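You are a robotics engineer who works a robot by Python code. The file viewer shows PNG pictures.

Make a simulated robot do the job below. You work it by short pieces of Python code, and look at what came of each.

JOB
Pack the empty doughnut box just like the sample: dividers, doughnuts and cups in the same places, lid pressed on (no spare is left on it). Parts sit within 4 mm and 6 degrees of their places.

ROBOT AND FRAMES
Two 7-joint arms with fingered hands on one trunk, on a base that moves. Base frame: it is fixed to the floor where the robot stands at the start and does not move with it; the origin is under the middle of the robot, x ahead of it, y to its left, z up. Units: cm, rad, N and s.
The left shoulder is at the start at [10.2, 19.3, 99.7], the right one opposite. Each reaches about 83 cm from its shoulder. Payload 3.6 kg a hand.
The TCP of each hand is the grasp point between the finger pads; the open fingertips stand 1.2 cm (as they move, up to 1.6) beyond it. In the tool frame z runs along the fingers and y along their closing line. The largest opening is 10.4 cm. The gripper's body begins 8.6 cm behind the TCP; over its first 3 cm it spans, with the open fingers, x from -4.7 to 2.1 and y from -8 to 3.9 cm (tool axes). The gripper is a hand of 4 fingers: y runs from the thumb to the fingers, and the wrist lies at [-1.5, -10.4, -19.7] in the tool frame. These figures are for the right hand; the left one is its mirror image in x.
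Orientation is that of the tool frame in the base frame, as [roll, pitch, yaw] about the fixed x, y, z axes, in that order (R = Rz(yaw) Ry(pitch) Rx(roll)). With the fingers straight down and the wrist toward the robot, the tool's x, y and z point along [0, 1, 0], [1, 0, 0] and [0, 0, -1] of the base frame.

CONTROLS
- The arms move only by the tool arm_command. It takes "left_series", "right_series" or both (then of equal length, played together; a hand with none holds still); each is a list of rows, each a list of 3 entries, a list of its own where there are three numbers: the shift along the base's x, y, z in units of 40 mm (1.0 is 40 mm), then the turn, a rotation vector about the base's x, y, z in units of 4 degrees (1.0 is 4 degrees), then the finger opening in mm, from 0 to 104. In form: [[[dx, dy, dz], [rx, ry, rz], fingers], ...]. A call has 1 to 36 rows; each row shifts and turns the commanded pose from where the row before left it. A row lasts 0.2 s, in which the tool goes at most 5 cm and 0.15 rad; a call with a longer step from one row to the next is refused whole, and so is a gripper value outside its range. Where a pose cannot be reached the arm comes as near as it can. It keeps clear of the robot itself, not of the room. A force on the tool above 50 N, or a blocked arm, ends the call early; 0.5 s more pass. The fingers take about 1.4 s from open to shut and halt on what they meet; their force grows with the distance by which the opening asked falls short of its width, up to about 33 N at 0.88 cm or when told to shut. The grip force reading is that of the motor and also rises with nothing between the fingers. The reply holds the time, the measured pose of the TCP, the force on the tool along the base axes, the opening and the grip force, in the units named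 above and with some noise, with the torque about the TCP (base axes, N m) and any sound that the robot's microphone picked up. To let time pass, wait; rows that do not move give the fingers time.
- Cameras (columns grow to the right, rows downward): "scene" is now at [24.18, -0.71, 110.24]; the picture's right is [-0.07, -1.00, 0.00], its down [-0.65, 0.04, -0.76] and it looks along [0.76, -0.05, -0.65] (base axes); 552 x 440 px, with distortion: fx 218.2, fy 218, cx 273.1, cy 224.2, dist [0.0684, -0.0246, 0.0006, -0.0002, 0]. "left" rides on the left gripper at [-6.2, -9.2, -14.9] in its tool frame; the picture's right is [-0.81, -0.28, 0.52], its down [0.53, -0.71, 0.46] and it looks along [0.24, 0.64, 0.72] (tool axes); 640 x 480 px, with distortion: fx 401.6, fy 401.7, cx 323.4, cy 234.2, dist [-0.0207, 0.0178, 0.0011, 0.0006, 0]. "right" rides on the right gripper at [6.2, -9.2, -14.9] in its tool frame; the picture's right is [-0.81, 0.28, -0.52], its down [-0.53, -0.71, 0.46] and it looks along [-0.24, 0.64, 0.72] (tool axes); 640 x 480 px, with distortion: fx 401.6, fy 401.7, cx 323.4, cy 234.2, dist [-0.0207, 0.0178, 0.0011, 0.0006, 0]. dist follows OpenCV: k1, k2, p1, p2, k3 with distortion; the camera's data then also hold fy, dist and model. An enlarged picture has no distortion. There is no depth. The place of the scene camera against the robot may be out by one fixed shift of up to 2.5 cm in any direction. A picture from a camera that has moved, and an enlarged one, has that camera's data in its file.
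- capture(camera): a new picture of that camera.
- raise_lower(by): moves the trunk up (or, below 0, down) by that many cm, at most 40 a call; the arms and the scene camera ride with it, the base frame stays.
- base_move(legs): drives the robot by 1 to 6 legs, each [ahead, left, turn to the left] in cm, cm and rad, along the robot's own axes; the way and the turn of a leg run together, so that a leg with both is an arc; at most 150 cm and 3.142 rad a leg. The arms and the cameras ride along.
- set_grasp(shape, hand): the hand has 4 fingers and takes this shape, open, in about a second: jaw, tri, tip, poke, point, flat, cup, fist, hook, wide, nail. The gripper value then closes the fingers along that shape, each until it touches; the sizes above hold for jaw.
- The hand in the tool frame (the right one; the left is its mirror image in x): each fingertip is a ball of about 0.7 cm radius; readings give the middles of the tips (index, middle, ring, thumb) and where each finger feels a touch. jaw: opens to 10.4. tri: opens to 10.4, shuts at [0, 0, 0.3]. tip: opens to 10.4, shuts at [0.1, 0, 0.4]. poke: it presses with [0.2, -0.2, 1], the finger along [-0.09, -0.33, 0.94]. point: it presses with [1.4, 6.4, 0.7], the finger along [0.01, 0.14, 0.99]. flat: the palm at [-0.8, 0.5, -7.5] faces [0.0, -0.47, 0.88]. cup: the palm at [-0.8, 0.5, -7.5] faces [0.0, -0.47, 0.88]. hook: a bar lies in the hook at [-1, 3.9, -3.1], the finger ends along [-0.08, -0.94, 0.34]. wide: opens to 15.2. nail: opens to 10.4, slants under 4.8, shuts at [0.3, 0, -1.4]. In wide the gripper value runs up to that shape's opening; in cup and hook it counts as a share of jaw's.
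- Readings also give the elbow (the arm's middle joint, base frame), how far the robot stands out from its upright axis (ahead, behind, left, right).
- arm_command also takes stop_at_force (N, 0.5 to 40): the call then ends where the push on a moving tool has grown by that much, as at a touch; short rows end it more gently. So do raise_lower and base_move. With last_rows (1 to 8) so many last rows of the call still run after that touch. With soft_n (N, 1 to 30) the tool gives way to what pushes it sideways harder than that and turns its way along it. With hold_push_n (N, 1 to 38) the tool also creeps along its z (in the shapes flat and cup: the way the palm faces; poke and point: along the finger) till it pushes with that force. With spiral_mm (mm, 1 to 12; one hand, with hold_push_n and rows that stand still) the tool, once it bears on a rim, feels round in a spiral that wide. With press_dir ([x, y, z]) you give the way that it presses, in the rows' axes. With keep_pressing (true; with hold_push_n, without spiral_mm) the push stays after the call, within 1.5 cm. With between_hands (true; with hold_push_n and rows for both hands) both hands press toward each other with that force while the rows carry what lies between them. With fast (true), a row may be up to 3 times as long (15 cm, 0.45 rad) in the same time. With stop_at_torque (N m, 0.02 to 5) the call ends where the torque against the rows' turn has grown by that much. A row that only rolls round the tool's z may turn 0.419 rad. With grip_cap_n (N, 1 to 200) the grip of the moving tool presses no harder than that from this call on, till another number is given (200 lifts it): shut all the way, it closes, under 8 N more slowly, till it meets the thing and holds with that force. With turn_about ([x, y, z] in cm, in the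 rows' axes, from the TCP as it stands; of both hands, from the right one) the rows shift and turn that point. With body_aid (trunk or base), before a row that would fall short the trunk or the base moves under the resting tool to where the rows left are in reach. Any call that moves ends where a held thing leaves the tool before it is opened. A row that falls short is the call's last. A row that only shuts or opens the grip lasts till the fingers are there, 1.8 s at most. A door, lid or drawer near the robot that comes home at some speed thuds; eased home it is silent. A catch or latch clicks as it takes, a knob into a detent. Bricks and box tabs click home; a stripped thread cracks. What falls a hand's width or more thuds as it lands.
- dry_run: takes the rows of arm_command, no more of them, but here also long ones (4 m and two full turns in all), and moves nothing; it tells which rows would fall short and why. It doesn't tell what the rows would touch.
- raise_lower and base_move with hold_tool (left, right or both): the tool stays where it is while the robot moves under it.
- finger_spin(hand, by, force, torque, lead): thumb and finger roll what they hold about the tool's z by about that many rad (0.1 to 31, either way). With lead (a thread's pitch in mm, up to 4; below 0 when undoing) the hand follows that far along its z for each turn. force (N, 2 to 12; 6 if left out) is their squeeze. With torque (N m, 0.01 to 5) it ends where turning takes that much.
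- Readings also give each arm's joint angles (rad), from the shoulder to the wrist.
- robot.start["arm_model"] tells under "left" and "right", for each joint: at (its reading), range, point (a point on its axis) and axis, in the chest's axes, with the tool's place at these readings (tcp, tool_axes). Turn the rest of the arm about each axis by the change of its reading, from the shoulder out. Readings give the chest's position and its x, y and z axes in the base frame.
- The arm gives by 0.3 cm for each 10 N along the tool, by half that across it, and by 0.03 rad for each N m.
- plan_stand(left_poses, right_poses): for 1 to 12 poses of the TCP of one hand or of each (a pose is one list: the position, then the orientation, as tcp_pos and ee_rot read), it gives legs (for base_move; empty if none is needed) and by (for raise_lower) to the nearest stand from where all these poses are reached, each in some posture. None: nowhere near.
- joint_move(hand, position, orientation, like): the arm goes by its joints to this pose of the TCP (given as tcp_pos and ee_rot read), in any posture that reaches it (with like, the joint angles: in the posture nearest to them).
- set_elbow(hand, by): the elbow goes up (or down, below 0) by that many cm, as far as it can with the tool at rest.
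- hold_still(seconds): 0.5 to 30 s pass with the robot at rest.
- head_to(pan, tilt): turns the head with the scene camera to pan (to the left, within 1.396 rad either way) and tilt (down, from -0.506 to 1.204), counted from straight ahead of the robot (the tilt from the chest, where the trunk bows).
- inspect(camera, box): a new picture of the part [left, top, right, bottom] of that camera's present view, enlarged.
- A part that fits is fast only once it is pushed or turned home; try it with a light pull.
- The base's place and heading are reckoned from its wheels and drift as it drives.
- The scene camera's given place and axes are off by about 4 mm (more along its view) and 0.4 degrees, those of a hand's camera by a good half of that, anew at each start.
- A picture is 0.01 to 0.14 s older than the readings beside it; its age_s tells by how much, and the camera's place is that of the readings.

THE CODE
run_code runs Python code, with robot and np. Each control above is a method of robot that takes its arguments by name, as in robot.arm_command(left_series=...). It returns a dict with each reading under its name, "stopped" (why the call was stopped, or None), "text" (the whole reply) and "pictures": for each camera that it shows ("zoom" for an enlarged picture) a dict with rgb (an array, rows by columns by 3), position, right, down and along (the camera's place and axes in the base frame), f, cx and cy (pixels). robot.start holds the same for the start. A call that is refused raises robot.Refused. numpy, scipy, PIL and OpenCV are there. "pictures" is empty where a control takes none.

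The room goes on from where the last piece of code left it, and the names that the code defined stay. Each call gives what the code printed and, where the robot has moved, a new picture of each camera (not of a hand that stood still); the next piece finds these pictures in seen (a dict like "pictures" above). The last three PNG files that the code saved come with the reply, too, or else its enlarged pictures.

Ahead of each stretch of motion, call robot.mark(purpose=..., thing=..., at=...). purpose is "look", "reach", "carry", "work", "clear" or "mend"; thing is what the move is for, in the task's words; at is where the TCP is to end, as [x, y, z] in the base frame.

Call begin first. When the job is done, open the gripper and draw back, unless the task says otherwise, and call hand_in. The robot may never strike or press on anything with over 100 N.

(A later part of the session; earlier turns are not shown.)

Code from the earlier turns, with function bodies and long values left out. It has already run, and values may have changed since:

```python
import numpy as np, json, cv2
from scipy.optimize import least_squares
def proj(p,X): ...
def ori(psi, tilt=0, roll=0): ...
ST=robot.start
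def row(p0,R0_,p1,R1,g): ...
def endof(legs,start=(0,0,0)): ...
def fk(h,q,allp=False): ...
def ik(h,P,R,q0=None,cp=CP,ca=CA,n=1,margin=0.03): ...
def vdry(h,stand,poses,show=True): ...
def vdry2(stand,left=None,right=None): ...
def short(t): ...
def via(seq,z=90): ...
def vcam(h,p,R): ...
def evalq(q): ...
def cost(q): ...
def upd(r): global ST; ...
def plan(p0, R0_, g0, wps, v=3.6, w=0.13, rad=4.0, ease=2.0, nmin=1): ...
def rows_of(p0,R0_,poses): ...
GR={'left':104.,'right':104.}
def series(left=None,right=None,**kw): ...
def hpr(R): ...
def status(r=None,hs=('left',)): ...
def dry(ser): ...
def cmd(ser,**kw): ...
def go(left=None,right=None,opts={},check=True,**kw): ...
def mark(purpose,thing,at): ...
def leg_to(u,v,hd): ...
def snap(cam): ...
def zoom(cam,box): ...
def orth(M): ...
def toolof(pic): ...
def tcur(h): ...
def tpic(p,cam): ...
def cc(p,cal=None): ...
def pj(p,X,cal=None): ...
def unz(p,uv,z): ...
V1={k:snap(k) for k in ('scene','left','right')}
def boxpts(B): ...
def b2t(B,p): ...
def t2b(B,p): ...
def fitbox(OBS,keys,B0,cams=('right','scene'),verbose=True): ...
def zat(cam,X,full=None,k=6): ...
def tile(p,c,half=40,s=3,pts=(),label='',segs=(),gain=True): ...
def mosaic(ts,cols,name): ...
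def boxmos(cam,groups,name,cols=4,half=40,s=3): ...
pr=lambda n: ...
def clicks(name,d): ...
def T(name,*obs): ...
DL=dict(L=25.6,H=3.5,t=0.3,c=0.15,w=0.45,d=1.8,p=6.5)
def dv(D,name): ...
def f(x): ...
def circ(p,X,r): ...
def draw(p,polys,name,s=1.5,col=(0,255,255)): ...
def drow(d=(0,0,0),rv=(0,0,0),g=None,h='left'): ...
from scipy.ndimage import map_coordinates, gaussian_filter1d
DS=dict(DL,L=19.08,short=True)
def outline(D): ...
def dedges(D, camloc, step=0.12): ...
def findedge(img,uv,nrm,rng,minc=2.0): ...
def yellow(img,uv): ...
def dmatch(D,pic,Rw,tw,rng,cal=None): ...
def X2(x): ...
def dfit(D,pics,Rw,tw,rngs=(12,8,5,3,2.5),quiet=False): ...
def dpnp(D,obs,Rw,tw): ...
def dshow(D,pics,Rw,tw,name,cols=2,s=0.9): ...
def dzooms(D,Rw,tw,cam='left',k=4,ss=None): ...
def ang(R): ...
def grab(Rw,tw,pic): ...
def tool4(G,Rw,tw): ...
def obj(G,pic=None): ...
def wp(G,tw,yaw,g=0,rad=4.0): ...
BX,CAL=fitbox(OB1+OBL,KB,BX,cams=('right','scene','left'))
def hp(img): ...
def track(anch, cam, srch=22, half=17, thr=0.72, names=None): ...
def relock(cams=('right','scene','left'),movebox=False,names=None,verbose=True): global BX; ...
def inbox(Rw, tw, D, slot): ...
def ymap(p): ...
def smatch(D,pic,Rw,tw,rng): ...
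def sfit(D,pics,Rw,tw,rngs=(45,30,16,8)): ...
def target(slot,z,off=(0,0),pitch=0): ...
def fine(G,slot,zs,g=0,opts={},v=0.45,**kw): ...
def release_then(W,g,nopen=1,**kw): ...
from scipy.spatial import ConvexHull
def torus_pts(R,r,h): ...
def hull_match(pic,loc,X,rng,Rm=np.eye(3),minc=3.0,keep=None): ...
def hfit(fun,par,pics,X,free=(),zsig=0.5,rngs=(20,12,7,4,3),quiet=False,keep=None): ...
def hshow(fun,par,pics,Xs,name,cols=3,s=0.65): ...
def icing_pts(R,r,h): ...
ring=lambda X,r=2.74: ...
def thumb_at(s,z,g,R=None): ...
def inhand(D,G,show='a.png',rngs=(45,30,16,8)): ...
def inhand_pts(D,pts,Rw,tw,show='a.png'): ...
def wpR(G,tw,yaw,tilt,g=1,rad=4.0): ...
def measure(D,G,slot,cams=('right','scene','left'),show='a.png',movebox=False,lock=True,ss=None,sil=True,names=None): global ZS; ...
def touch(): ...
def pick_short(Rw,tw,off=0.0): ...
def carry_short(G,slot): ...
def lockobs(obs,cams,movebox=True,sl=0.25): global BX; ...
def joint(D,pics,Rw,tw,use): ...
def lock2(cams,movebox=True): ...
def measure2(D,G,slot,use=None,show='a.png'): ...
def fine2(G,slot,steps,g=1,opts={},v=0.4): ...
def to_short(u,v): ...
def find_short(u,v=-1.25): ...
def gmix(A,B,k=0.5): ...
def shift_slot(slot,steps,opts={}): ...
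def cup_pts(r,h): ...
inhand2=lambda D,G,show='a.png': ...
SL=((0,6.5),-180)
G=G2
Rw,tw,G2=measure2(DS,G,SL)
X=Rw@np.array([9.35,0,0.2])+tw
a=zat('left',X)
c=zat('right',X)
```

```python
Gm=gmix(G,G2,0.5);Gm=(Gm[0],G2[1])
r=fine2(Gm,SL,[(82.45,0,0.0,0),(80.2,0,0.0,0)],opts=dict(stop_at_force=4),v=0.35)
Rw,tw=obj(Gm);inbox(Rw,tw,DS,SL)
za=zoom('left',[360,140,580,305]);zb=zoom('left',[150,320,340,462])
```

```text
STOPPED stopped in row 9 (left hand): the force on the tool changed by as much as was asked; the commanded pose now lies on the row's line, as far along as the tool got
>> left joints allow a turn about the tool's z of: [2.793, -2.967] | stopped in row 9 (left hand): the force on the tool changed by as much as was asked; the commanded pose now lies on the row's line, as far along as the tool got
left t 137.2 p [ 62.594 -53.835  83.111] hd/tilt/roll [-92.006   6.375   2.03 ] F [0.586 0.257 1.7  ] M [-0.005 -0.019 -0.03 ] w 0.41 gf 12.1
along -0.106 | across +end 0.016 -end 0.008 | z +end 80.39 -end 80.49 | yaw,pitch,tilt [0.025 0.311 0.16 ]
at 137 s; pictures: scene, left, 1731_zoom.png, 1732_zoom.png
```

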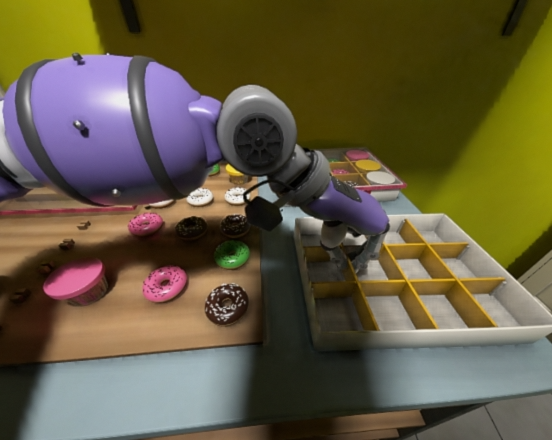

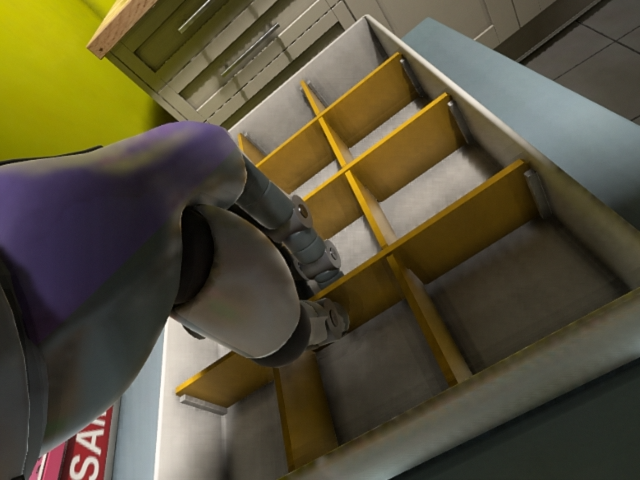

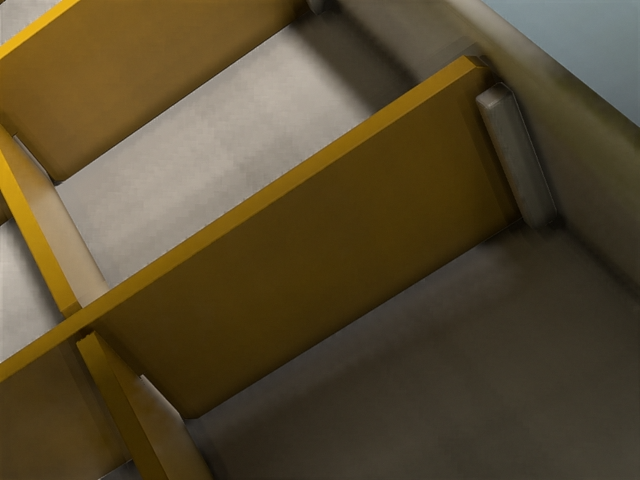

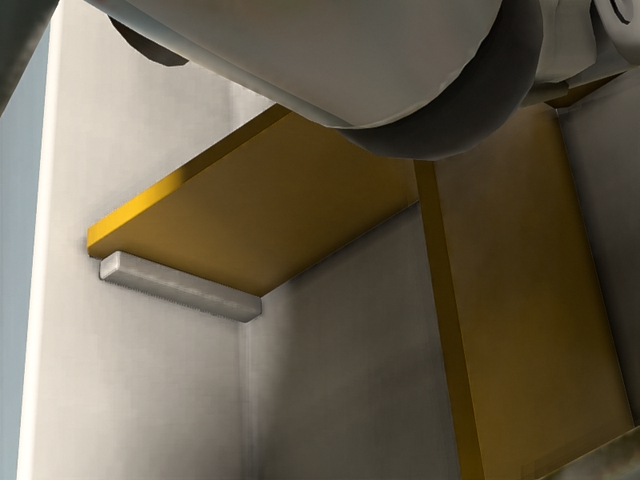

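```python
ZF=80.47
SLOTS=[(DL,((3.25,0),-90)),(DL,((-3.25,0),-90)),(DS,((0,6.5),-180)),(DS,((0,0),-180)),(DS,((0,-6.5),-180))]
def gridpts(pic,cal=None):
    # silhouette samples on the dividers' top edges, in box coordinates
    c=t2b(BX,cc(pic,cal)['position']);A=[];zt=ZF+3.4-BX['z']
    for u in (3.25,-3.25):
        sg=-np.sign(c[0]-u)
        for v in np.arange(-12.2,12.3,0.2):
            if min(abs(v-k) for k in (-6.5,0,6.5))>0.6: A.append([[u+sg*.15,v,zt],[0,1,0],[sg,0,0]])
    for v in (6.5,0,-6.5):
        sg=-np.sign(c[1]-v)
        for u in np.arange(-9,9.1,0.2):
            if min(abs(u-k) for k in (-3.25,3.25))>0.6: A.append([[u,v+sg*.15,zt],[1,0,0],[0,sg,0]])
    return np.array(A)
def gmatch(pic,rng):
    A=gridpts(pic);c=cc(pic);uv=proj(c,b2t(BX,A[:,0]));d=proj(c,b2t(BX,A[:,0]+0.05*A[:,1]))-uv;d/=np.linalg.norm(d,axis=1)[:,None];nrm=np.c_[d[:,1],-d[:,0]]
    nrm*=np.sign(((proj(c,b2t(BX,A[:,0]+0.05*A[:,2]))-uv)*nrm).sum(1))[:,None]
    H,Wd=pic['rgb'].shape[:2];m=(uv[:,0]>6)&(uv[:,0]<Wd-7)&(uv[:,1]>6)&(uv[:,1]<H-7)&((b2t(BX,A[:,0])-c['position'])@c['along']>3)
    if m.sum()<3: return None
    pts,uv,nrm=A[m,0],uv[m],nrm[m];o=np.arange(-rng-1,rng+1.01,0.25);Q=uv[:,None]+o[None,:,None]*nrm[:,None]
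    pr=map_coordinates(ymap(pic),[Q[...,1],Q[...,0]],order=1,mode='nearest');g=-gaussian_filter1d(pr,3.0,axis=1,order=1)*4
    j=(g*np.exp(-0.5*(o/(1.5*rng))**2)).argmax(1);ok=(g[np.arange(len(j)),j]>14)&(j>1)&(j<len(o)-2)
    if ok.sum()<3: return None
    q=(uv+o[j][:,None]*nrm)[ok];pts,nrm=pts[ok],nrm[ok]
    o2,ok2=findedge(pic['rgb'].astype(np.float32),q,nrm,2.0)
    return pts[ok2],(q+o2[:,None]*nrm)[ok2],nrm[ok2]
def lockgrid(pics,movebox=False,sig=0.2,rngs=(0.55,0.3,0.15,0.08),verbose=True):
    global BX
    cam=pics[0]['cam'];c0=CAL[cam].copy();B0=dict(BX)
    for rg in rngs:
        Ms=[]
        for p in pics:
            dist=np.linalg.norm(p['position']-[BX['u'],BX['v'],84]);m=gmatch(p,max(2,rg*p['f']/dist))
            if m is not None and len(m[0]): Ms.append((p,m,dist/p['f']))
        def un(x):
            cal=dict(CAL);B=dict(B0)
            if movebox: B['u']+=x[0];B['v']+=x[1];B['yaw']+=x[2]
            else: cal[cam]=c0+x
            return B,cal
        def f(x,raw=False):
            B,cal=un(x);e=np.concatenate([((np.atleast_2d(pj(p,b2t(B,m[0]),cal))-m[1])*m[2]).sum(1)*k for p,m,k in Ms])
            if raw: return e
            s_=rg/4;return np.r_[0.35*np.sign(e)*np.sqrt(np.log1p((e/s_)**2))*s_/0.03,x/(1.0 if movebox else sig)]
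        x=least_squares(f,np.zeros(3 if movebox else 6) if rg==rngs[0] else x).x;BX,cal=un(x);CAL.update(cal)
    e=f(x,True)
    if verbose: print('grid',cam,'n',len(e),'in<0.04 %.2f'%np.mean(abs(e)<0.04),'box moved' if movebox else 'cal',x if movebox else CAL[cam])
def gridlines(p):
    zt=ZF+3.4-BX['z'];L=[]
    for e in (-.15,.15):
        L+=[pj(p,b2t(BX,[[u+e,v,zt] for v in np.linspace(-12.8,12.8,9)])) for u in (3.25,-3.25)]+[pj(p,b2t(BX,[[u,v+e,zt] for u in np.linspace(-9.6,9.6,9)])) for v in (6.5,0,-6.5)]
    return L
zl=[zoom('left',[230,60,560,308]),zoom('left',[250,230,580,478])]
print(CAL['left']);lockgrid(zl)
mosaic([draw(p,gridlines(p),None,0.9) for p in zl],2,'a.png')
Sx=V1['scene']
OBJ={}
for n,uv in dict(pinkA=(164,281),pinkB=(145,222),choA=(191,226),choB=(235,222),choC=(226,301),grnA=(232,252)).items(): OBJ[n]=unz(Sx,uv,82.3);print(n,OBJ[n])
print('cups',unz(Sx,[(74,277),(238,166)],84.75))
```

```text
[ 0.043  0.285  0.222 -0.342 -0.063  0.272]
grid left n 151 in<0.04 0.99 cal [ 0.193  0.154  0.124 -0.217 -0.069  0.225]
pinkA [ 61.64  -28.021  82.3  ]
pinkB [ 74.782 -20.877  82.3  ]
choA [ 73.144 -29.168  82.3  ]
choB [ 73.785 -36.874  82.3  ]
choC [ 57.942 -36.713  82.3  ]
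grnA [ 66.345 -36.853  82.3  ]
cups [[ 61.32  -18.292  84.75 ]
 [ 91.8   -36.809  84.75 ]]
at 137 s; pictures: a.png
```

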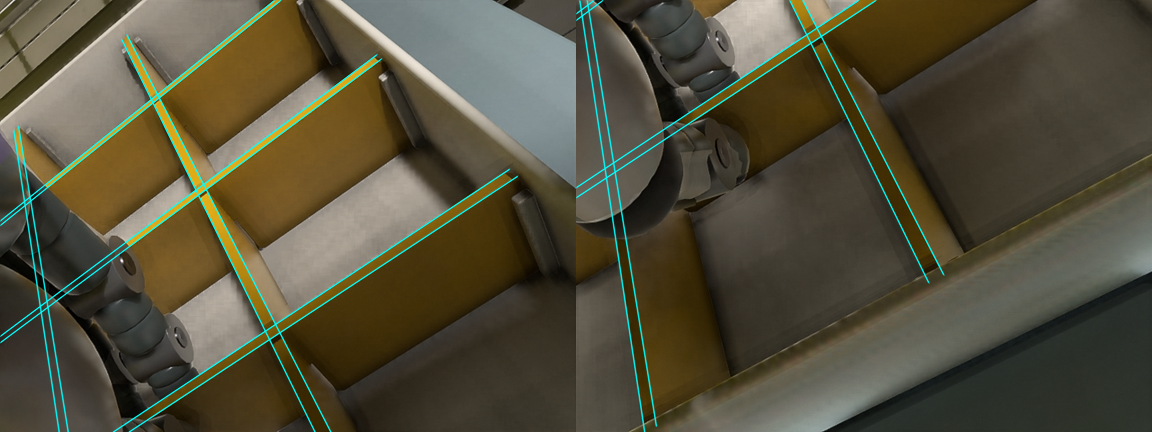

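```python
CL90=CAL['left'].copy()
p0,R0_=tcur('left')
mark('clear','short divider',p0+[0,0,5])
r=cmd({'left_series':[drow(g=16)]})
mark('reach','green doughnut',[66.3,-36.9,82.3])
W=[(p0+[0,0,5.0],R0_,16,2.5),((66,-40,88.5),ori(-90),60,3),((66.3,-36.9,85.8),ori(-90),72)]
go(W,v=2.5)
print(ST['left_fingertips'])
```

```text
>> left joints allow a turn about the tool's z of: [2.618, -3.665]
left t 141.4 p [ 66.298 -36.83   85.861] hd/tilt/roll [-90.16    0.14   -0.112] F [-0.483  0.129  0.1  ] M [-0.024  0.027 -0.03 ] w 7.12 gf 0.1
[[-0.89, 4.23, 0.37], [0.92, 4.37, 0.44], [2.5, -0.66, -5.64], [0.02, -4.28, 0.35]]
at 141 s; pictures: scene, left
```

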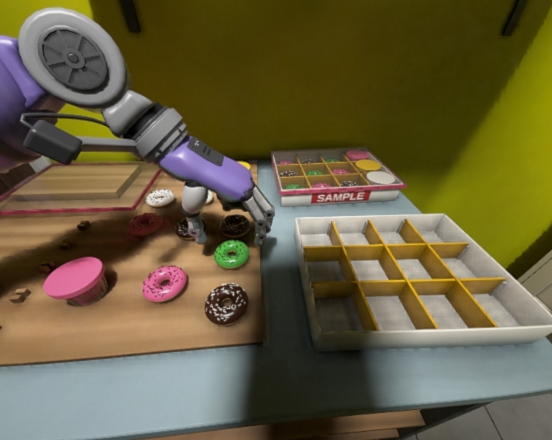

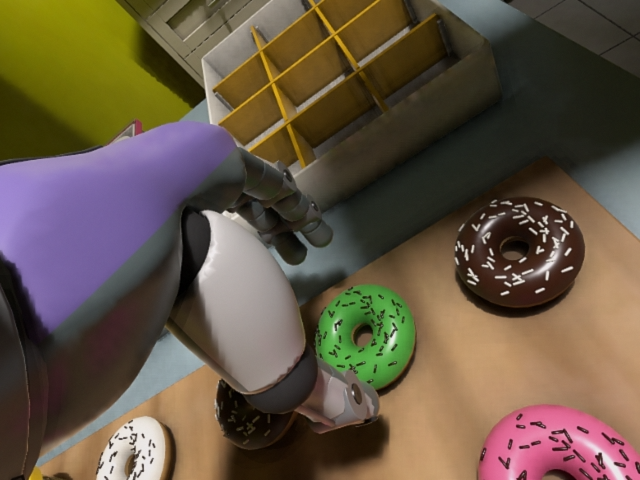

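```python
CAL['left']=np.array([0.12,0.18,0.1,-0.22,-0.15,0.22]);CLM=CAL['left'].copy()
DN=dict(R=1.70,r=1.02,h=1.0);ZD=81.97
for n in ('grnA','choC'):
    X=OBJ[n]*[1,1,0]+[0,0,ZD];zl=zat('left',X,k=3.5);zs_=zat('scene',X,k=6)
    Xl,_=hfit(icing_pts,DN,[zl],X,zsig=0.01,rngs=(30,20,12,7,4,3));Xs_,_=hfit(icing_pts,DN,[zs_],X,zsig=0.01)
    Xb,pb=hfit(icing_pts,DN,[zl,zs_],Xl,free=('R',),rngs=(8,5,3));OBJ[n]=Xl
    hshow(icing_pts,pb,[zl,zs_],Xb,'a.png' if n=='grnA' else 'b.png',2,0.8)
X=np.array([61.3,-18.3,84.75]);zs_=zat('scene',X-[0,0,1.5],k=5);Xc,pc=hfit(cup_pts,dict(r=2.98,h=0.8),[zs_],X,free=('h',),zsig=0.3)
hshow(cup_pts,pc,[zs_],Xc,'c.png',1,1.0)
```

```text
[ 66.015 -36.383  82.539] {'R': 1.7, 'r': 1.02, 'h': 1.0} n 87 in<1.5 0.91
[ 66.218 -36.789  82.099] {'R': 1.7, 'r': 1.02, 'h': 1.0} n 109 in<1.5 0.94
[ 66.036 -36.413  82.472] {'R': 1.713, 'r': 1.02, 'h': 1.0} n 94 in<1.5 0.91
[ 57.75  -36.498  82.38 ] {'R': 1.7, 'r': 1.02, 'h': 1.0} n 90 in<1.5 0.86
[ 57.757 -36.811  82.142] {'R': 1.7, 'r': 1.02, 'h': 1.0} n 92 in<1.5 0.9
[ 57.726 -36.589  82.199] {'R': 1.726, 'r': 1.02, 'h': 1.0} n 113 in<1.5 0.8
[ 62.212 -17.388  84.191] {'r': 2.98, 'h': 1.497} n 105 in<1.5 0.98
at 141 s; pictures: a.png, b.png, c.png
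```

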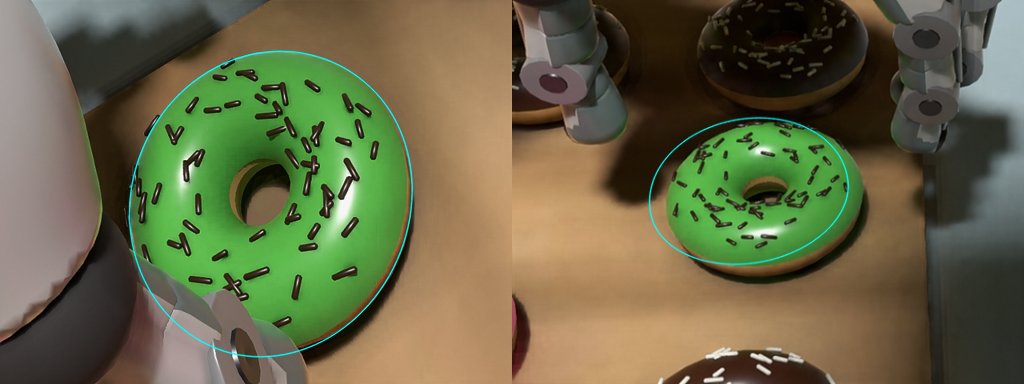

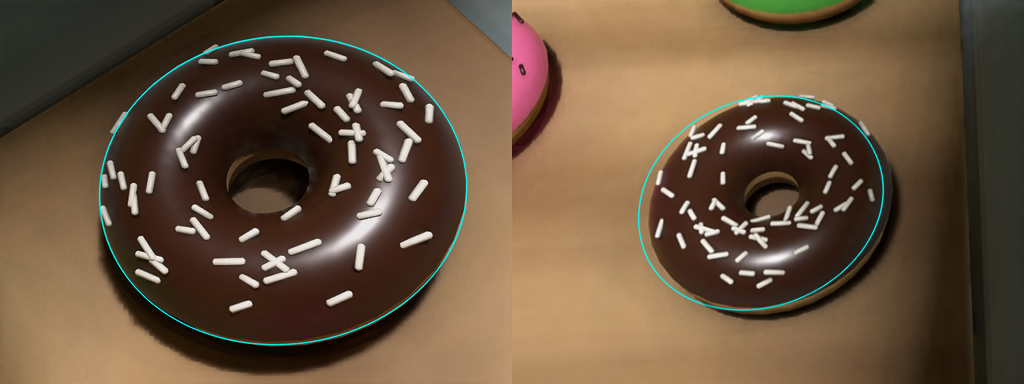

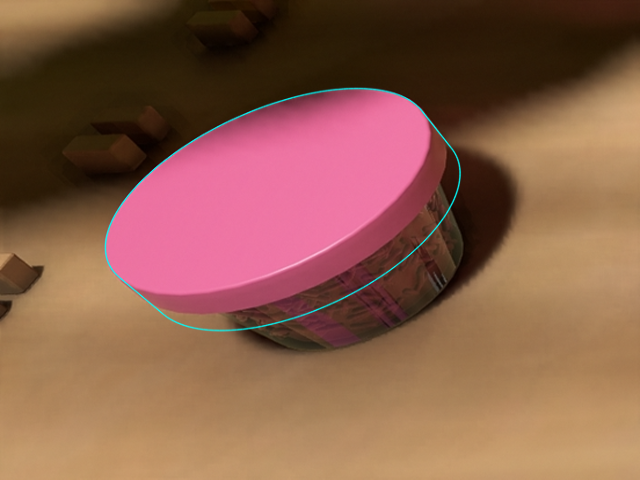

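```python
def hfit(fun,par,pics,X,free=(),fixz=True,rngs=(20,12,7,4,3),quiet=False,keep=None,Rm=np.eye(3)):
    par=dict(par);X=np.array(X,float);z0=X[2]
    for rng in rngs:
        Ms=[(p,hull_match(p,fun(**par),X,max(2,rng*min(1,p['f']/1500)),Rm,keep=keep)) for p in pics];Ms=[a for a in Ms if a[1] is not None and len(a[1][0])>3]
        def f(x):
            pp=dict(par);pp.update(zip(free,x[3:]));loc=fun(**pp)@Rm.T;Y=np.r_[x[:2],z0 if fixz else x[2]]
            return np.concatenate([((np.atleast_2d(pj(p,loc[m[0]]+Y))-m[1])*m[2]).sum(1) for p,m in Ms]+[[(x[2]-z0)*0.5]])
        s=least_squares(f,np.r_[X,[par[k] for k in free]],loss='cauchy',f_scale=max(0.8,rng/4));X=s.x[:3];par.update(zip(free,s.x[3:]))
    if not quiet: print(X,{k:round(float(v),3) for k,v in par.items()},'n',len(s.fun),'in<1.5',np.mean(abs(s.fun)<1.5).round(2))
    return X,par
for n,X in (('grnA',[66.2,-36.75,ZD]),('choC',[57.7,-36.75,ZD])):
    X=np.array(X);zl=zat('left',X,k=3.5);zs_=zat('scene',X,k=6)
    Xl,pl=hfit(icing_pts,DN,[zl],X,free=('R',));Xs_,_=hfit(icing_pts,DN,[zs_],X,free=('R',));OBJ[n]=Xl
X=np.array([61.3,-18.3,84.75]);zs_=zat('scene',X-[0,0,1.5],k=5);Xc,pc=hfit(cup_pts,dict(r=2.95,h=0.7),[zs_],X,free=('r','h'),rngs=(10,6,4,3))
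Xb=Xc*[1,1,0]+[0,0,80.97]
t=np.linspace(0,6.3,60);rg=lambda X,r:X+r*np.c_[np.cos(t),np.sin(t),0*t]
draw(zs_,[pj(zs_,rg(Xc,pc['r'])),pj(zs_,rg(Xc-[0,0,pc['h']],pc['r'])),pj(zs_,rg(Xb,2.2))],'c.png',1.3)
```

```text
[ 66.198 -36.661  81.97 ] {'R': 1.793, 'r': 1.02, 'h': 1.0} n 85 in<1.5 0.89
[ 66.176 -36.774  81.97 ] {'R': 1.797, 'r': 1.02, 'h': 1.0} n 61 in<1.5 0.9
[ 57.695 -36.717  81.97 ] {'R': 1.763, 'r': 1.02, 'h': 1.0} n 96 in<1.5 0.79
[ 57.851 -36.767  81.97 ] {'R': 1.718, 'r': 1.02, 'h': 1.0} n 95 in<1.5 0.95
[ 61.337 -18.176  84.75 ] {'r': 2.951, 'h': 0.862} n 32 in<1.5 0.94
at 141 s; pictures: c.png
```

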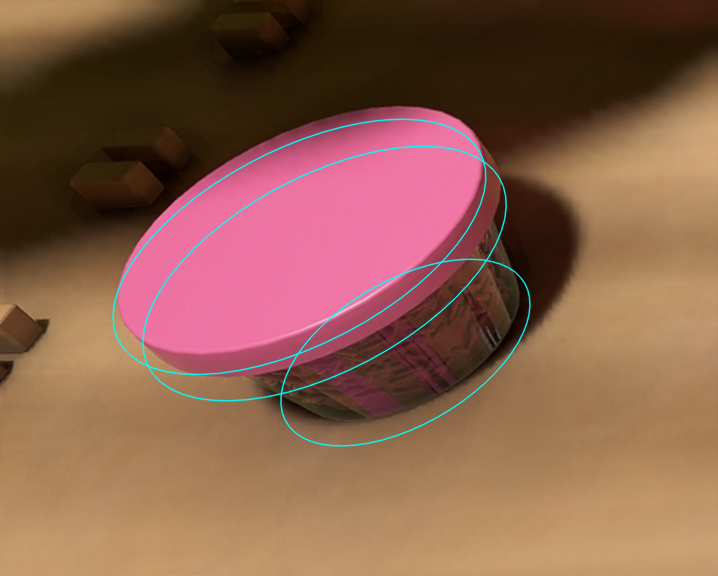

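```python
DN=dict(R=1.78,r=1.02,h=1.0)
def pick_round(X,hd,zball,gopen=68,gclose=48,cap=5,tilt=0):
    R=ori(hd,tilt);p=np.array([X[0],X[1],zball])-R@np.array([0,0.055,0.35])
    go([(p+[0,0,1.8],R,gopen,1.0),(p,R,gopen)],opts=dict(stop_at_force=3),v=0.5,w=0.05,ease=1,check=False)
    r=cmd({'left_series':[drow(g=gclose),drow(g=gclose)]},grip_cap_n=cap);status(r);print(ST['left_fingertips'],touch())
pick_round(OBJ['grnA'],-90,82.0)
def held_don(show='a.png',rngs=(16,10,6,4,3)):
    p,R=tcur('left');X=p+R@np.array([0,0.05,0.38]);zl=zat('left',X,k=3);X,_=hfit(icing_pts,DN,[zl],X,fixz=False,rngs=rngs)
    p,R=zl['tool'];print('in tool',R.T@(X-p))
    if show: hshow(icing_pts,DN,[zl],X,show,1,0.8)
    return R.T@(X-p)
HD=held_don()
```

```text
>> left joints allow a turn about the tool's z of: [2.793, -3.665]
left t 143.7 p [ 66.042 -36.653  82.206] hd/tilt/roll [-90.253  -0.012  -0.118] F [ 0.348  0.528 -0.6  ] M [-0.022 -0.004 -0.01 ] w 6.91 gf 0.0
>> left joints allow a turn about the tool's z of: [2.793, -3.665]
left t 145.1 p [ 66.046 -36.671  82.203] hd/tilt/roll [-90.264  -0.033  -0.112] F [-0.342 -0.116  0.   ] M [-0.007  0.012  0.   ] w 4.9 gf 4.7
[[-0.89, 3.09, 0.32], [0.95, 3.06, 0.36], [2.51, -0.63, -6.07], [0.01, -3.19, 0.24]] [[-0.78, 2.46, 0.39], [0.82, 2.63, 0.37], None, [0.05, -2.88, 0.29]]
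[ 66.022 -36.462  82.277] {'R': 1.78, 'r': 1.02, 'h': 1.0} n 47 in<1.5 0.96
in tool [-0.025 -0.208 -0.074]
at 145 s; pictures: scene, left, a.png
```

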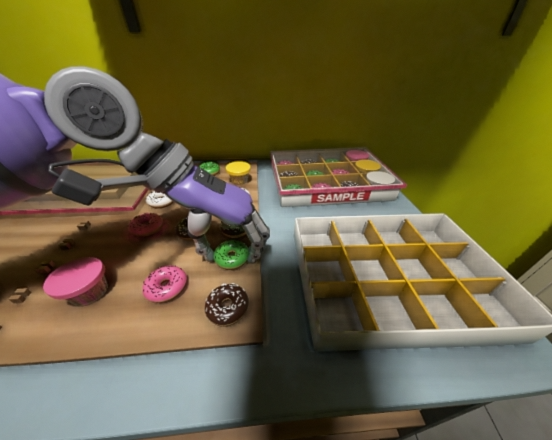

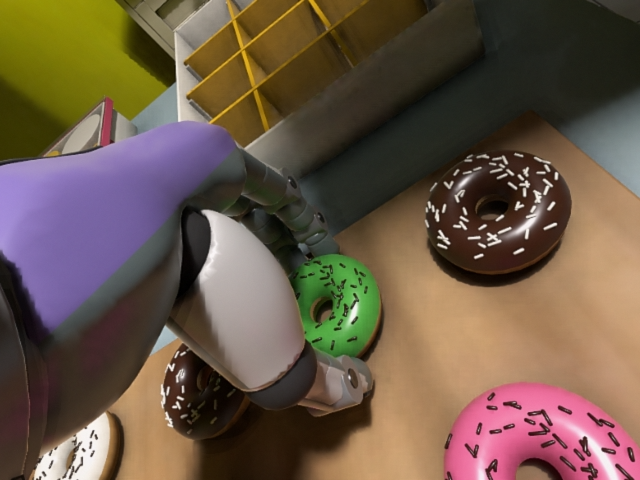

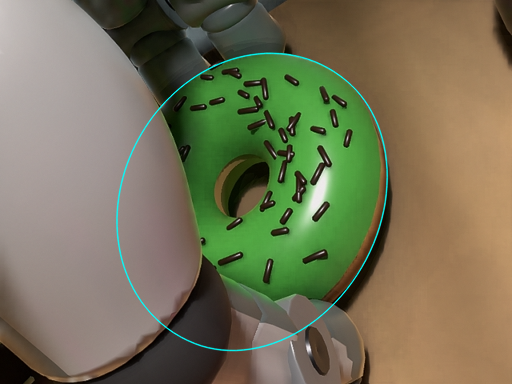

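```python
p,R=tcur('left');zs_=zat('scene',p+[0,0,1.5],k=5)
draw(zs_,[circ(zs_,p+R@np.array(t_),0.7) for t_ in np.array(ST['left_fingertips'])[[0,1,3]]]+[pj(zs_,rg(np.array([66.05,-36.65,81.97]),2.8))],'a.png',1.6)
```

```text
at 145 s; pictures: a.png
```

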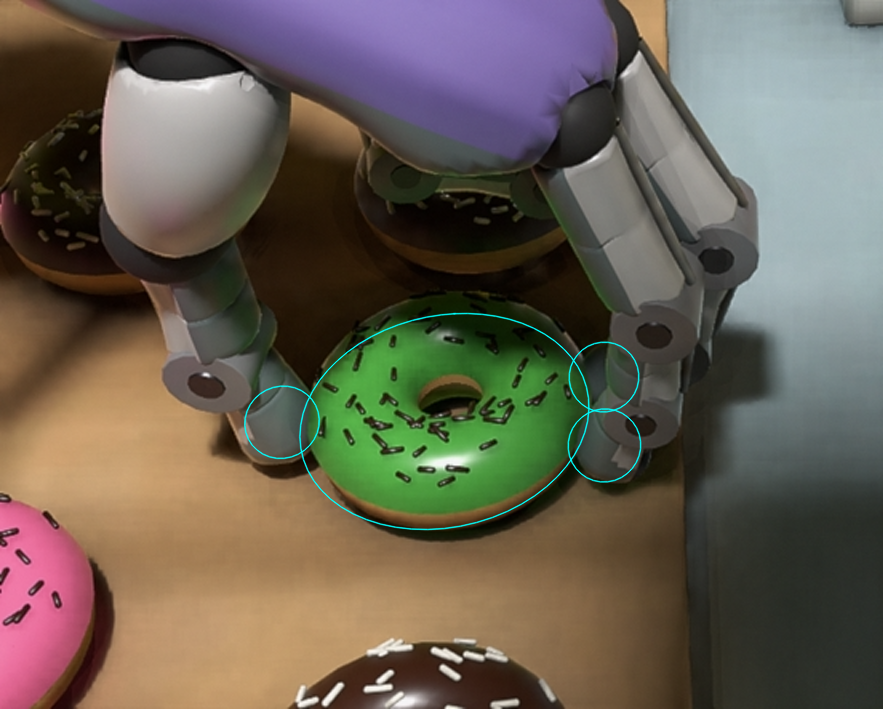

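```python
def cellpos(row,col): return b2t(BX,[{'far':6.5,'mid':0,'near':-6.5}[row],9.75-6.5*(col-1),0])
def carry_round(name,row,col,hd,zh=86.0,via=None,tilt=0,zc=87.3,off=(0,0)):
    p0,R0_=tcur('left');c=cellpos(row,col)+[off[0],off[1],0];R=ori(hd+BX['yaw'],tilt);g=GR['left']
    e=np.array([c[0],c[1],zh])-R@np.array([0,0.0,0])
    d=(p0-e)*[1,1,0];d/=np.linalg.norm(d)
    W=[(p0*[1,1,0]+[0,0,zc-0.6],R0_,g,2.2)]
    if via: W+=[(np.array(v[0],float),v[1],g,12) for v in via]
    W+=[(e*[1,1,0]+d*1.5+[0,0,zc],R,g,2.0),(e,R,g)]
    mark('carry',name,e);go(W,v=2.8,w=0.1,ease=2.5);print(ST['left_fingertips'],touch())
def look_cell(row,col,fun=icing_pts,par=None,zoff=0.38,show='a.png'):
    par=par or DN;c=cellpos(row,col)+[0,0,4.2]
    zl=[zoom('left',[230,60,560,308]),zoom('left',[250,230,580,478])];lockgrid(zl,sig=0.15)
    p,R=tcur('left');X=p+R@np.array([0,0,zoff]);zs=[zat('left',X,k=3),zat('right',X,k=5),zat('scene',X,k=5)]
    Xl,_=hfit(fun,par,zs[:1],X,fixz=False,rngs=(16,10,6,4,3),quiet=True)
    Xa,_=hfit(fun,par,zs,Xl,fixz=False,rngs=(20,12,7,4,3),quiet=True)
    hshow(fun,par,zs,Xa,show)
    print('offset from cell: left only',(Xl-c)[:2],Xl[2].round(2),' all',(Xa-c)[:2],Xa[2].round(2),' tool',(p-c)[:2],'in tool',R.T@(Xa-p));return Xa
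carry_round('green doughnut','mid',2,-90)
Xa=look_cell('mid',2)
```

```text
>> left joints allow a turn about the tool's z of: [1.571, -2.618]
left t 147.9 p [ 61.71  -57.397  86.262] hd/tilt/roll [-90.75   -0.08    0.133] F [0.033 0.509 0.6  ] M [ 0.007 -0.012 -0.01 ] w 4.9 gf 3.7
[[-0.88, 3.08, 0.39], [0.95, 3.06, 0.36], [2.53, -0.57, -6.19], [0.01, -3.19, 0.24]] [[-0.78, 2.47, 0.43], [0.83, 2.57, 0.32], None, [0.16, -2.74, 0.28]]
grid left n 142 in<0.04 1.00 cal [ 0.084  0.224  0.203 -0.184 -0.089  0.228]
offset from cell: left only [0.088 0.133] 86.23  all [0.099 0.093] 86.16  tool [-0.055 -0.104] in tool [ 0.151 -0.198  0.102]
at 148 s; pictures: scene, left, a.png
```

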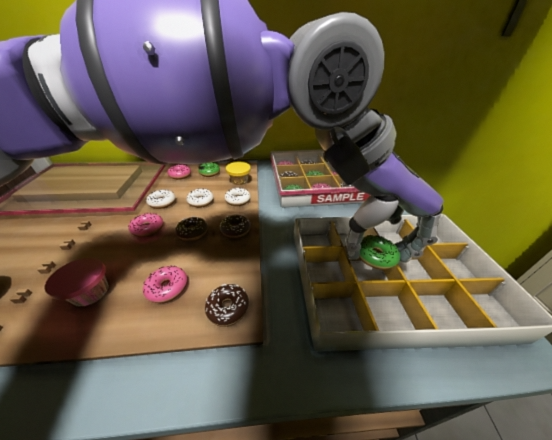

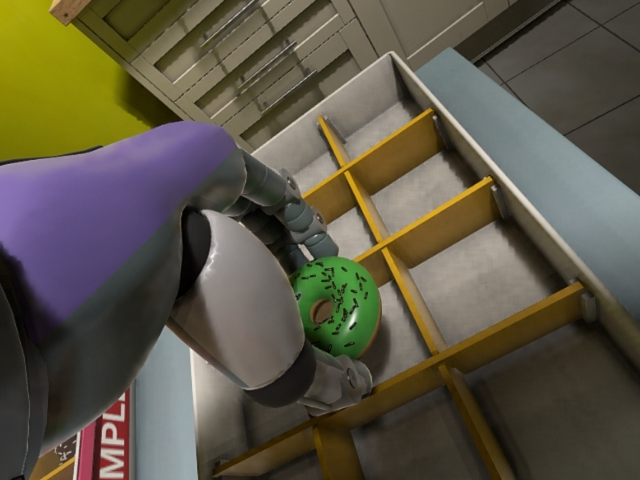

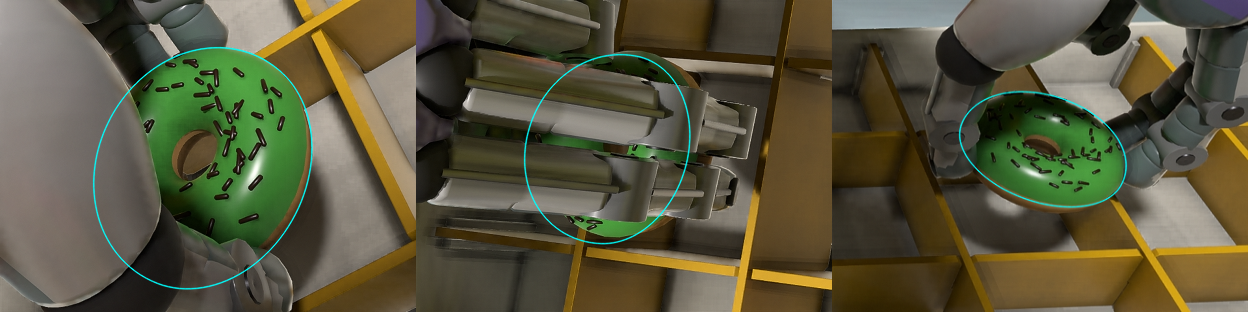

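```python
d=-(Xa-cellpos('mid',2))[:2]
r=cmd({'left_series':[drow((d[0],d[1],-0.3)),drow((0,0,-0.45)),drow((0,0,-0.35)),drow((0,0,-0.2)),drow((0,0,-0.15)),drow((0,0,-0.15)),drow((0,0,-0.15))]},stop_at_force=2);status(r);print(ST['left_fingertips'],touch())
p,R=tcur('left');z_=zat('scene',p,k=5)
```

```text
STOPPED stopped in row 5 (left hand): the force on the tool changed by as much as was asked; the commanded pose now lies on the row's line, as far along as the tool got
>> left joints allow a turn about the tool's z of: [1.571, -2.443] | stopped in row 5 (left hand): the force on the tool changed by as much as was asked; the commanded pose now lies on the row's line, as far along as the tool got
left t 149.4 p [ 61.617 -57.32   84.968] hd/tilt/roll [-90.754  -0.007   0.272] F [0.297 0.335 1.8  ] M [-0.081 -0.03   0.01 ] w 4.86 gf 3.8
[[-0.88, 3.08, 0.39], [0.95, 3.06, 0.36], [2.53, -0.57, -6.19], [-0.14, -3.34, 0.34]] [[-0.73, 2.5, 0.4], [0.96, 2.8, 0.74], None, [-0.02, -2.68, 0.27]]
at 149 s; pictures: scene, left, 1797_zoom.png
```

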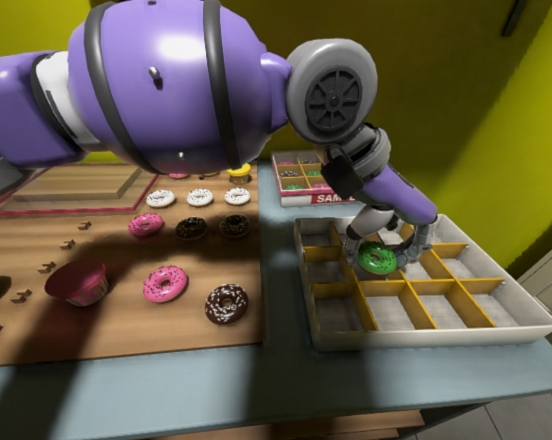

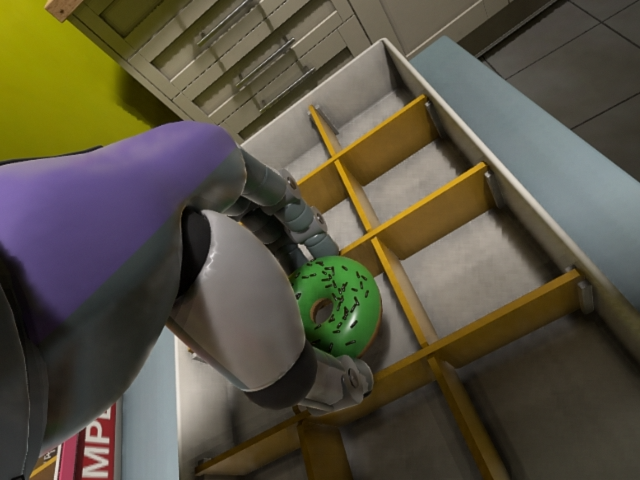

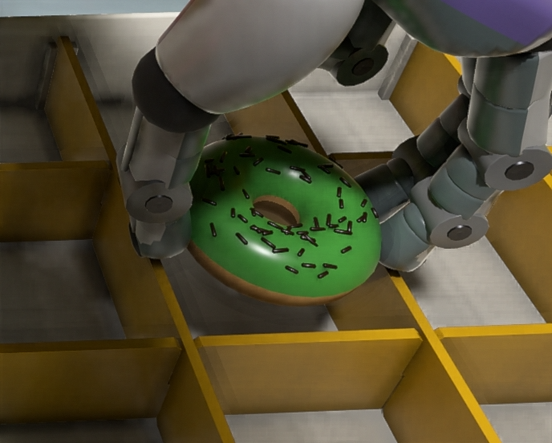

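```python
mark('clear','green doughnut',p+[0,0,0.2])
r=cmd({'left_series':[drow((0,0,0.17)),drow(g=66),drow(g=66)]});status(r)
def placed(row,col,show='a.png',cams=('left',)):
    c=cellpos(row,col)*[1,1,0]+[0,0,ZF+1.1];zs=[zat(cm,c,k=3 if cm=='left' else 5) for cm in cams]
    ts=[]
    for z in zs:
        zt=ZF+3.4
        ts.append(draw(z,[pj(z,rg(c,2.75)),pj(z,rg(c+[0,0,0.0],0.72))]+gridlines(z),None,0.8*640/z['rgb'].shape[1])[:384,:512])
    mosaic([cv2.resize(t_,(512,384)) for t_ in ts],len(ts),show)
placed('mid',2,cams=('left','scene'))
```

```text
>> left joints allow a turn about the tool's z of: [1.571, -2.443]
left t 150.9 p [ 61.841 -57.245  85.106] hd/tilt/roll [-90.716  -0.117   0.23 ] F [-0.669  0.593 -0.6  ] M [0.022 0.004 0.02 ] w 6.76 gf 0.0
at 151 s; pictures: scene, left, a.png
```

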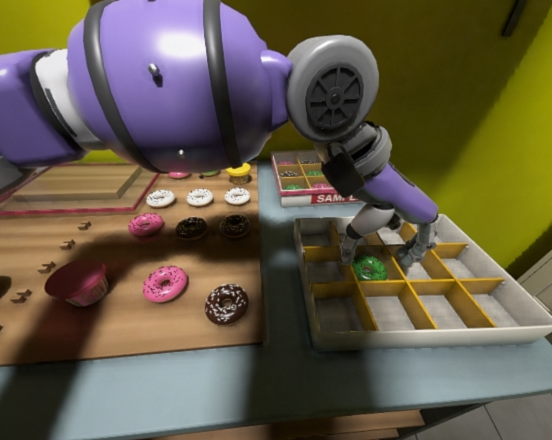

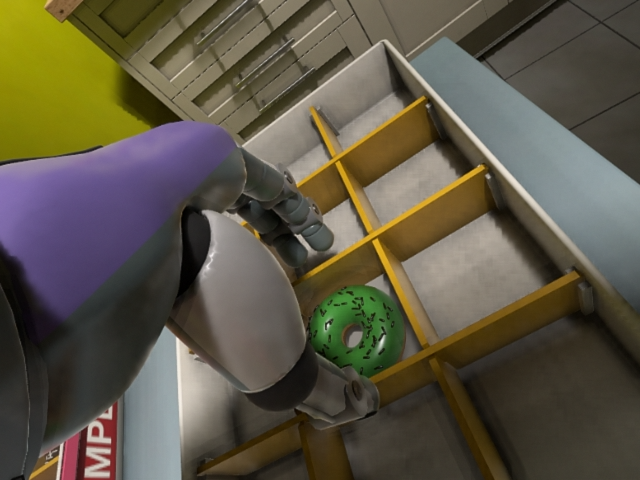

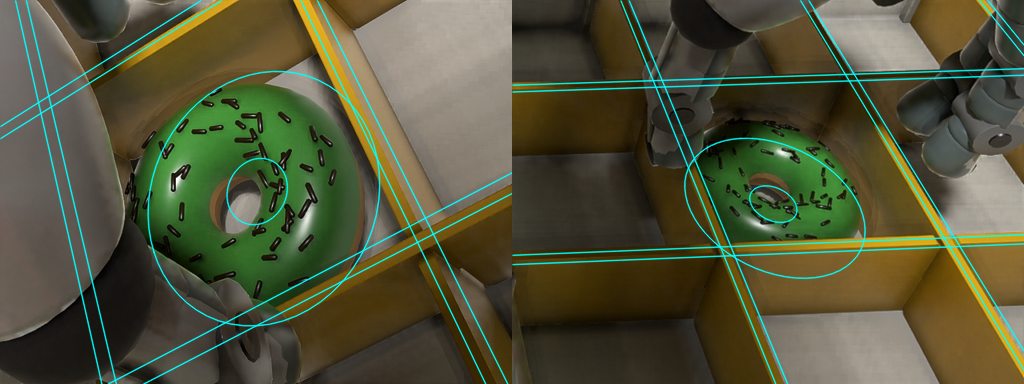

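```python
def lockall():
    zr=[zoom('right',[0,140,280,350]),zoom('right',[0,200,280,410])];lockgrid(zr,movebox=True,rngs=(0.3,0.15,0.08))
    lockgrid([zoom('scene',[290,205,470,348]),zoom('scene',[380,205,551,341])],sig=0.05,rngs=(0.3,0.15,0.08))
    lockgrid([zoom('left',[230,60,560,308]),zoom('left',[250,230,580,478])],sig=0.15)
lockall()
c=cellpos('mid',2)*[1,1,0]+[0,0,ZF+1.0];zl=zat('left',c,k=3.5);zs_=zat('scene',c,k=6)
def don_pts(R,r,h,b0=0.0):
    a=np.linspace(0,2*np.pi,120,endpoint=False)[:,None];b=np.linspace(b0,np.pi/2,25)[None,:]
    rho=R+r*np.cos(b);return np.stack([rho*np.cos(a),rho*np.sin(a),h*np.sin(b)+0*a],-1).reshape(-1,3)
X,par=hfit(icing_pts,DN,[zl,zs_],c+[0.3,0.1,0.1],fixz=False,free=('R',),rngs=(14,8,5,3));print(t2b(BX,X)-[0,3.25,0])
hshow(icing_pts,par,[zl,zs_],X,'a.png',2,1.0)
```

```text
grid right n 356 in<0.04 1.00 box moved [ 0.114  0.085 -0.147]
grid scene n 349 in<0.04 1.00 cal [-0.048 -0.037  0.295 -0.224 -0.156  0.568]
grid left n 174 in<0.04 1.00 cal [ 0.057  0.157  0.104 -0.284 -0.084  0.178]
[ 62.356 -57.301  81.347] {'R': 1.86, 'r': 1.02, 'h': 1.0} n 97 in<1.5 0.82
[ 0.471 -0.082  1.647]
at 151 s; pictures: a.png
```

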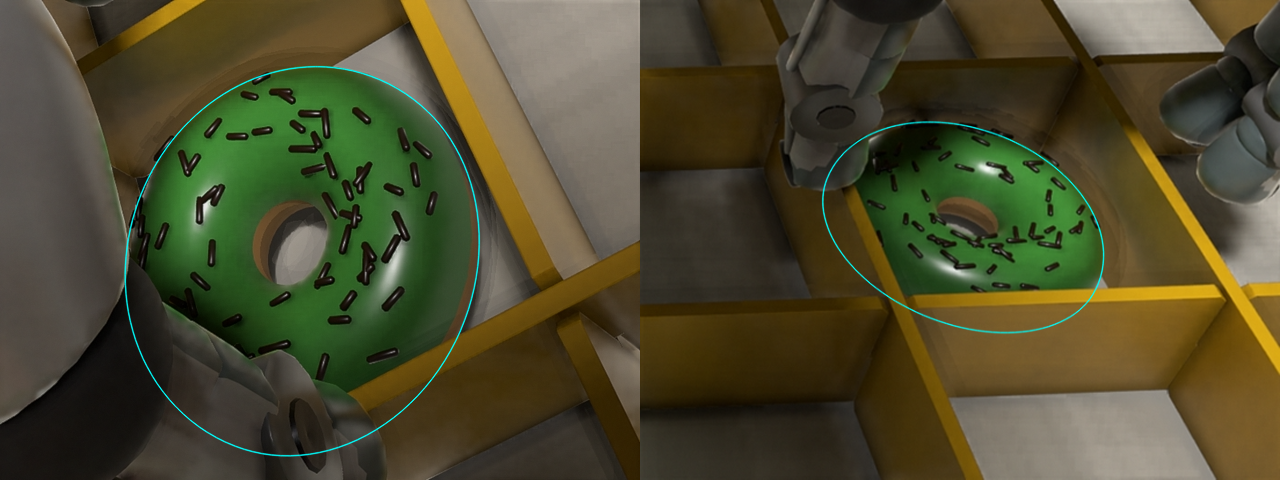

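```python
full=snap('scene');items={'pinkA':[61.55,-28.0],'choC':[57.8,-36.75],'choB':[73.7,-36.85],'choA':[73.1,-29.1]}
Zs={n:zat('scene',np.r_[v,82],full,6) for n,v in items.items()}
par=dict(R=1.78,r=1.0,h=1.0,b0=0.1);Xs={n:np.r_[v,81.97] for n,v in items.items()}
for rng in (12,7,4,3):
    Ms={n:hull_match(Zs[n],don_pts(**par),Xs[n],rng) for n in items}
    def f(x):
        pp=dict(R=x[0],r=x[1],h=x[1],b0=x[2]);loc=don_pts(**pp)
        return np.concatenate([((pj(Zs[n],loc[Ms[n][0]]+np.r_[x[3+2*i:5+2*i],81.97])-Ms[n][1])*Ms[n][2]).sum(1) for i,n in enumerate(items)])
    s=least_squares(f,np.r_[par['R'],par['r'],par['b0'],np.concatenate([Xs[n][:2] for n in items])],loss='cauchy',f_scale=max(.7,rng/4))
    par=dict(R=s.x[0],r=s.x[1],h=s.x[1],b0=s.x[2])
    for i,n in enumerate(items): Xs[n]=np.r_[s.x[3+2*i:5+2*i],81.97]
print(par,Xs,np.mean(abs(s.fun)<1))
ts=[]
for n in items:
    uv=pj(Zs[n],don_pts(**par)+Xs[n]);hv=ConvexHull(uv).vertices;uv2=pj(Zs[n],torus_pts(par['R'],0.97,0.97)+Xs[n]);hv2=ConvexHull(uv2).vertices
    t_,M=tile(Zs[n],uv.mean(0),150,2,segs=[(uv[a],uv[b]) for a,b in zip(hv,np.roll(hv,1))][::2]+[(uv2[a],uv2[b]) for a,b in zip(hv2,np.roll(hv2,1))][::3],gain=False);ts.append(t_)
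mosaic(ts,2,'a.png')
```

```text
{'R': np.float64(1.6548779916066159), 'r': np.float64(1.120270525624751), 'h': np.float64(1.120270525624751), 'b0': np.float64(0.18872643378667298)} {'pinkA': array([ 61.515, -28.108,  81.97 ]), 'choC': array([ 57.772, -36.795,  81.97 ]), 'choB': array([ 73.216, -36.879,  81.97 ]), 'choA': array([ 73.005, -29.196,  81.97 ])} 0.9103139013452914
at 151 s; pictures: a.png
```

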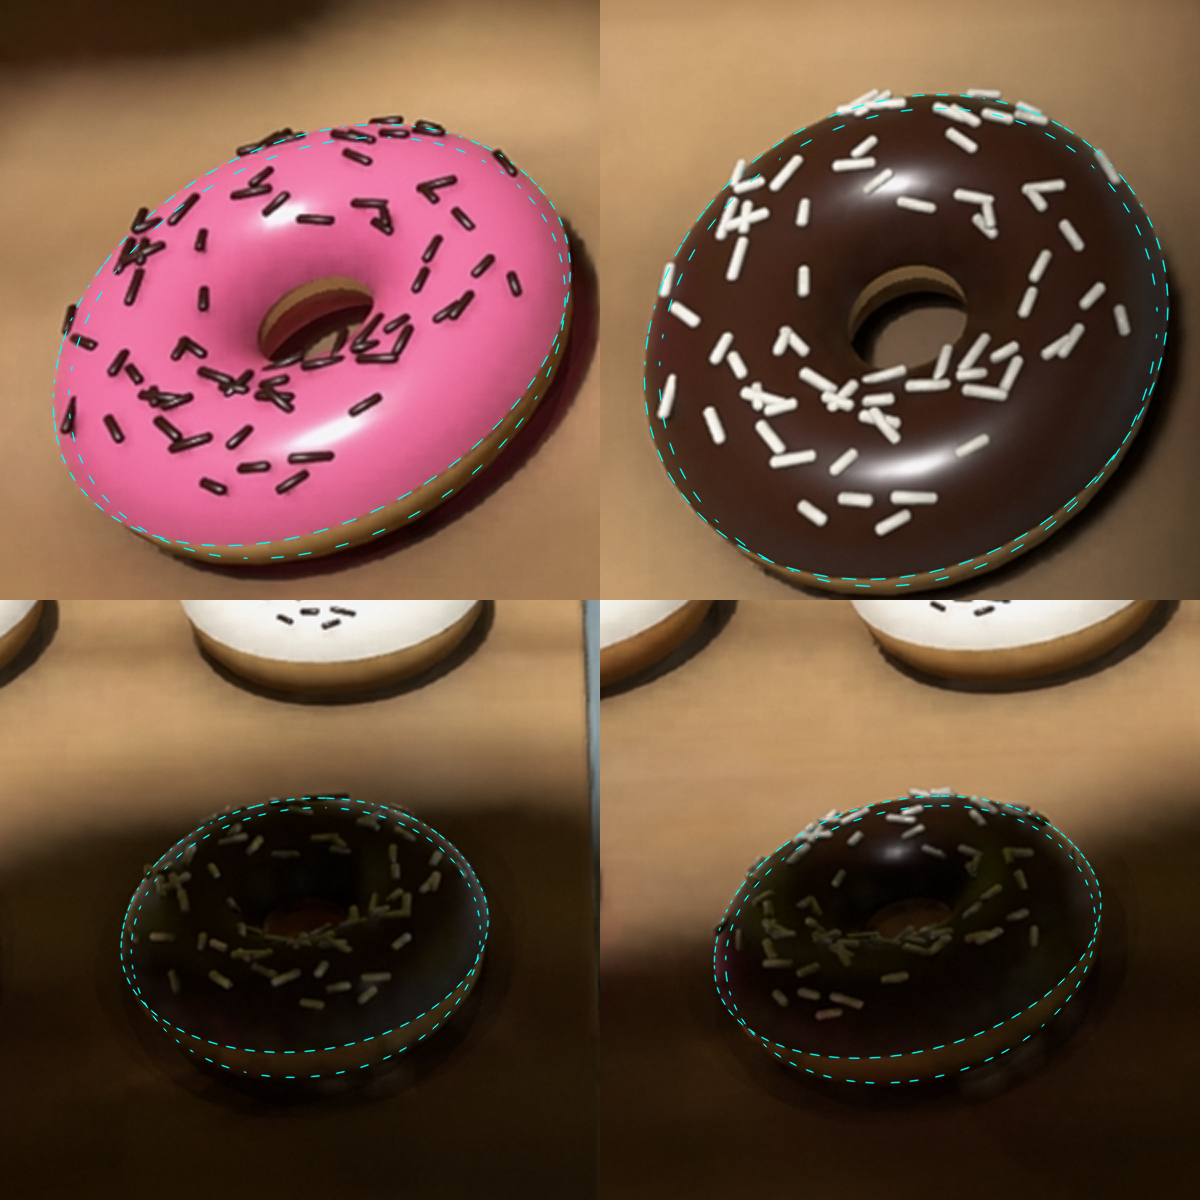

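```python
DN=dict(R=1.655,r=1.12,h=1.12,b0=0.19);icing_pts=don_pts
OBJ.update(Xs)
def seat(row,col,cams=('left','scene'),show='a.png',X0=(0,0)):
    c=cellpos(row,col)*[1,1,0]+[0,0,ZF+1.0];zs=[zat(cm,c,k=3.5 if cm=='left' else 6) for cm in cams];out=[]
    for z in zs:
        X,_=hfit(don_pts,DN,[z],c+[X0[0],X0[1],0],rngs=(20,12,8,5,3),quiet=True);out.append(X);print(row,col,z['cam'],'offset',(t2b(BX,X)-t2b(BX,c))[:2])
    if show: mosaic([cv2.resize(draw(z,[pj(z,(don_pts(**DN)+X))[np.r_[ConvexHull(pj(z,don_pts(**DN)+X)).vertices]]],None,1),(560,420)) for z,X in zip(zs,out)],len(zs),show)
    return out
seat('mid',2,X0=(0.3,0));
```

```text
mid 2 left offset [ 0.331 -0.05 ]
mid 2 scene offset [ 0.385 -0.12 ]
at 151 s; pictures: a.png
```

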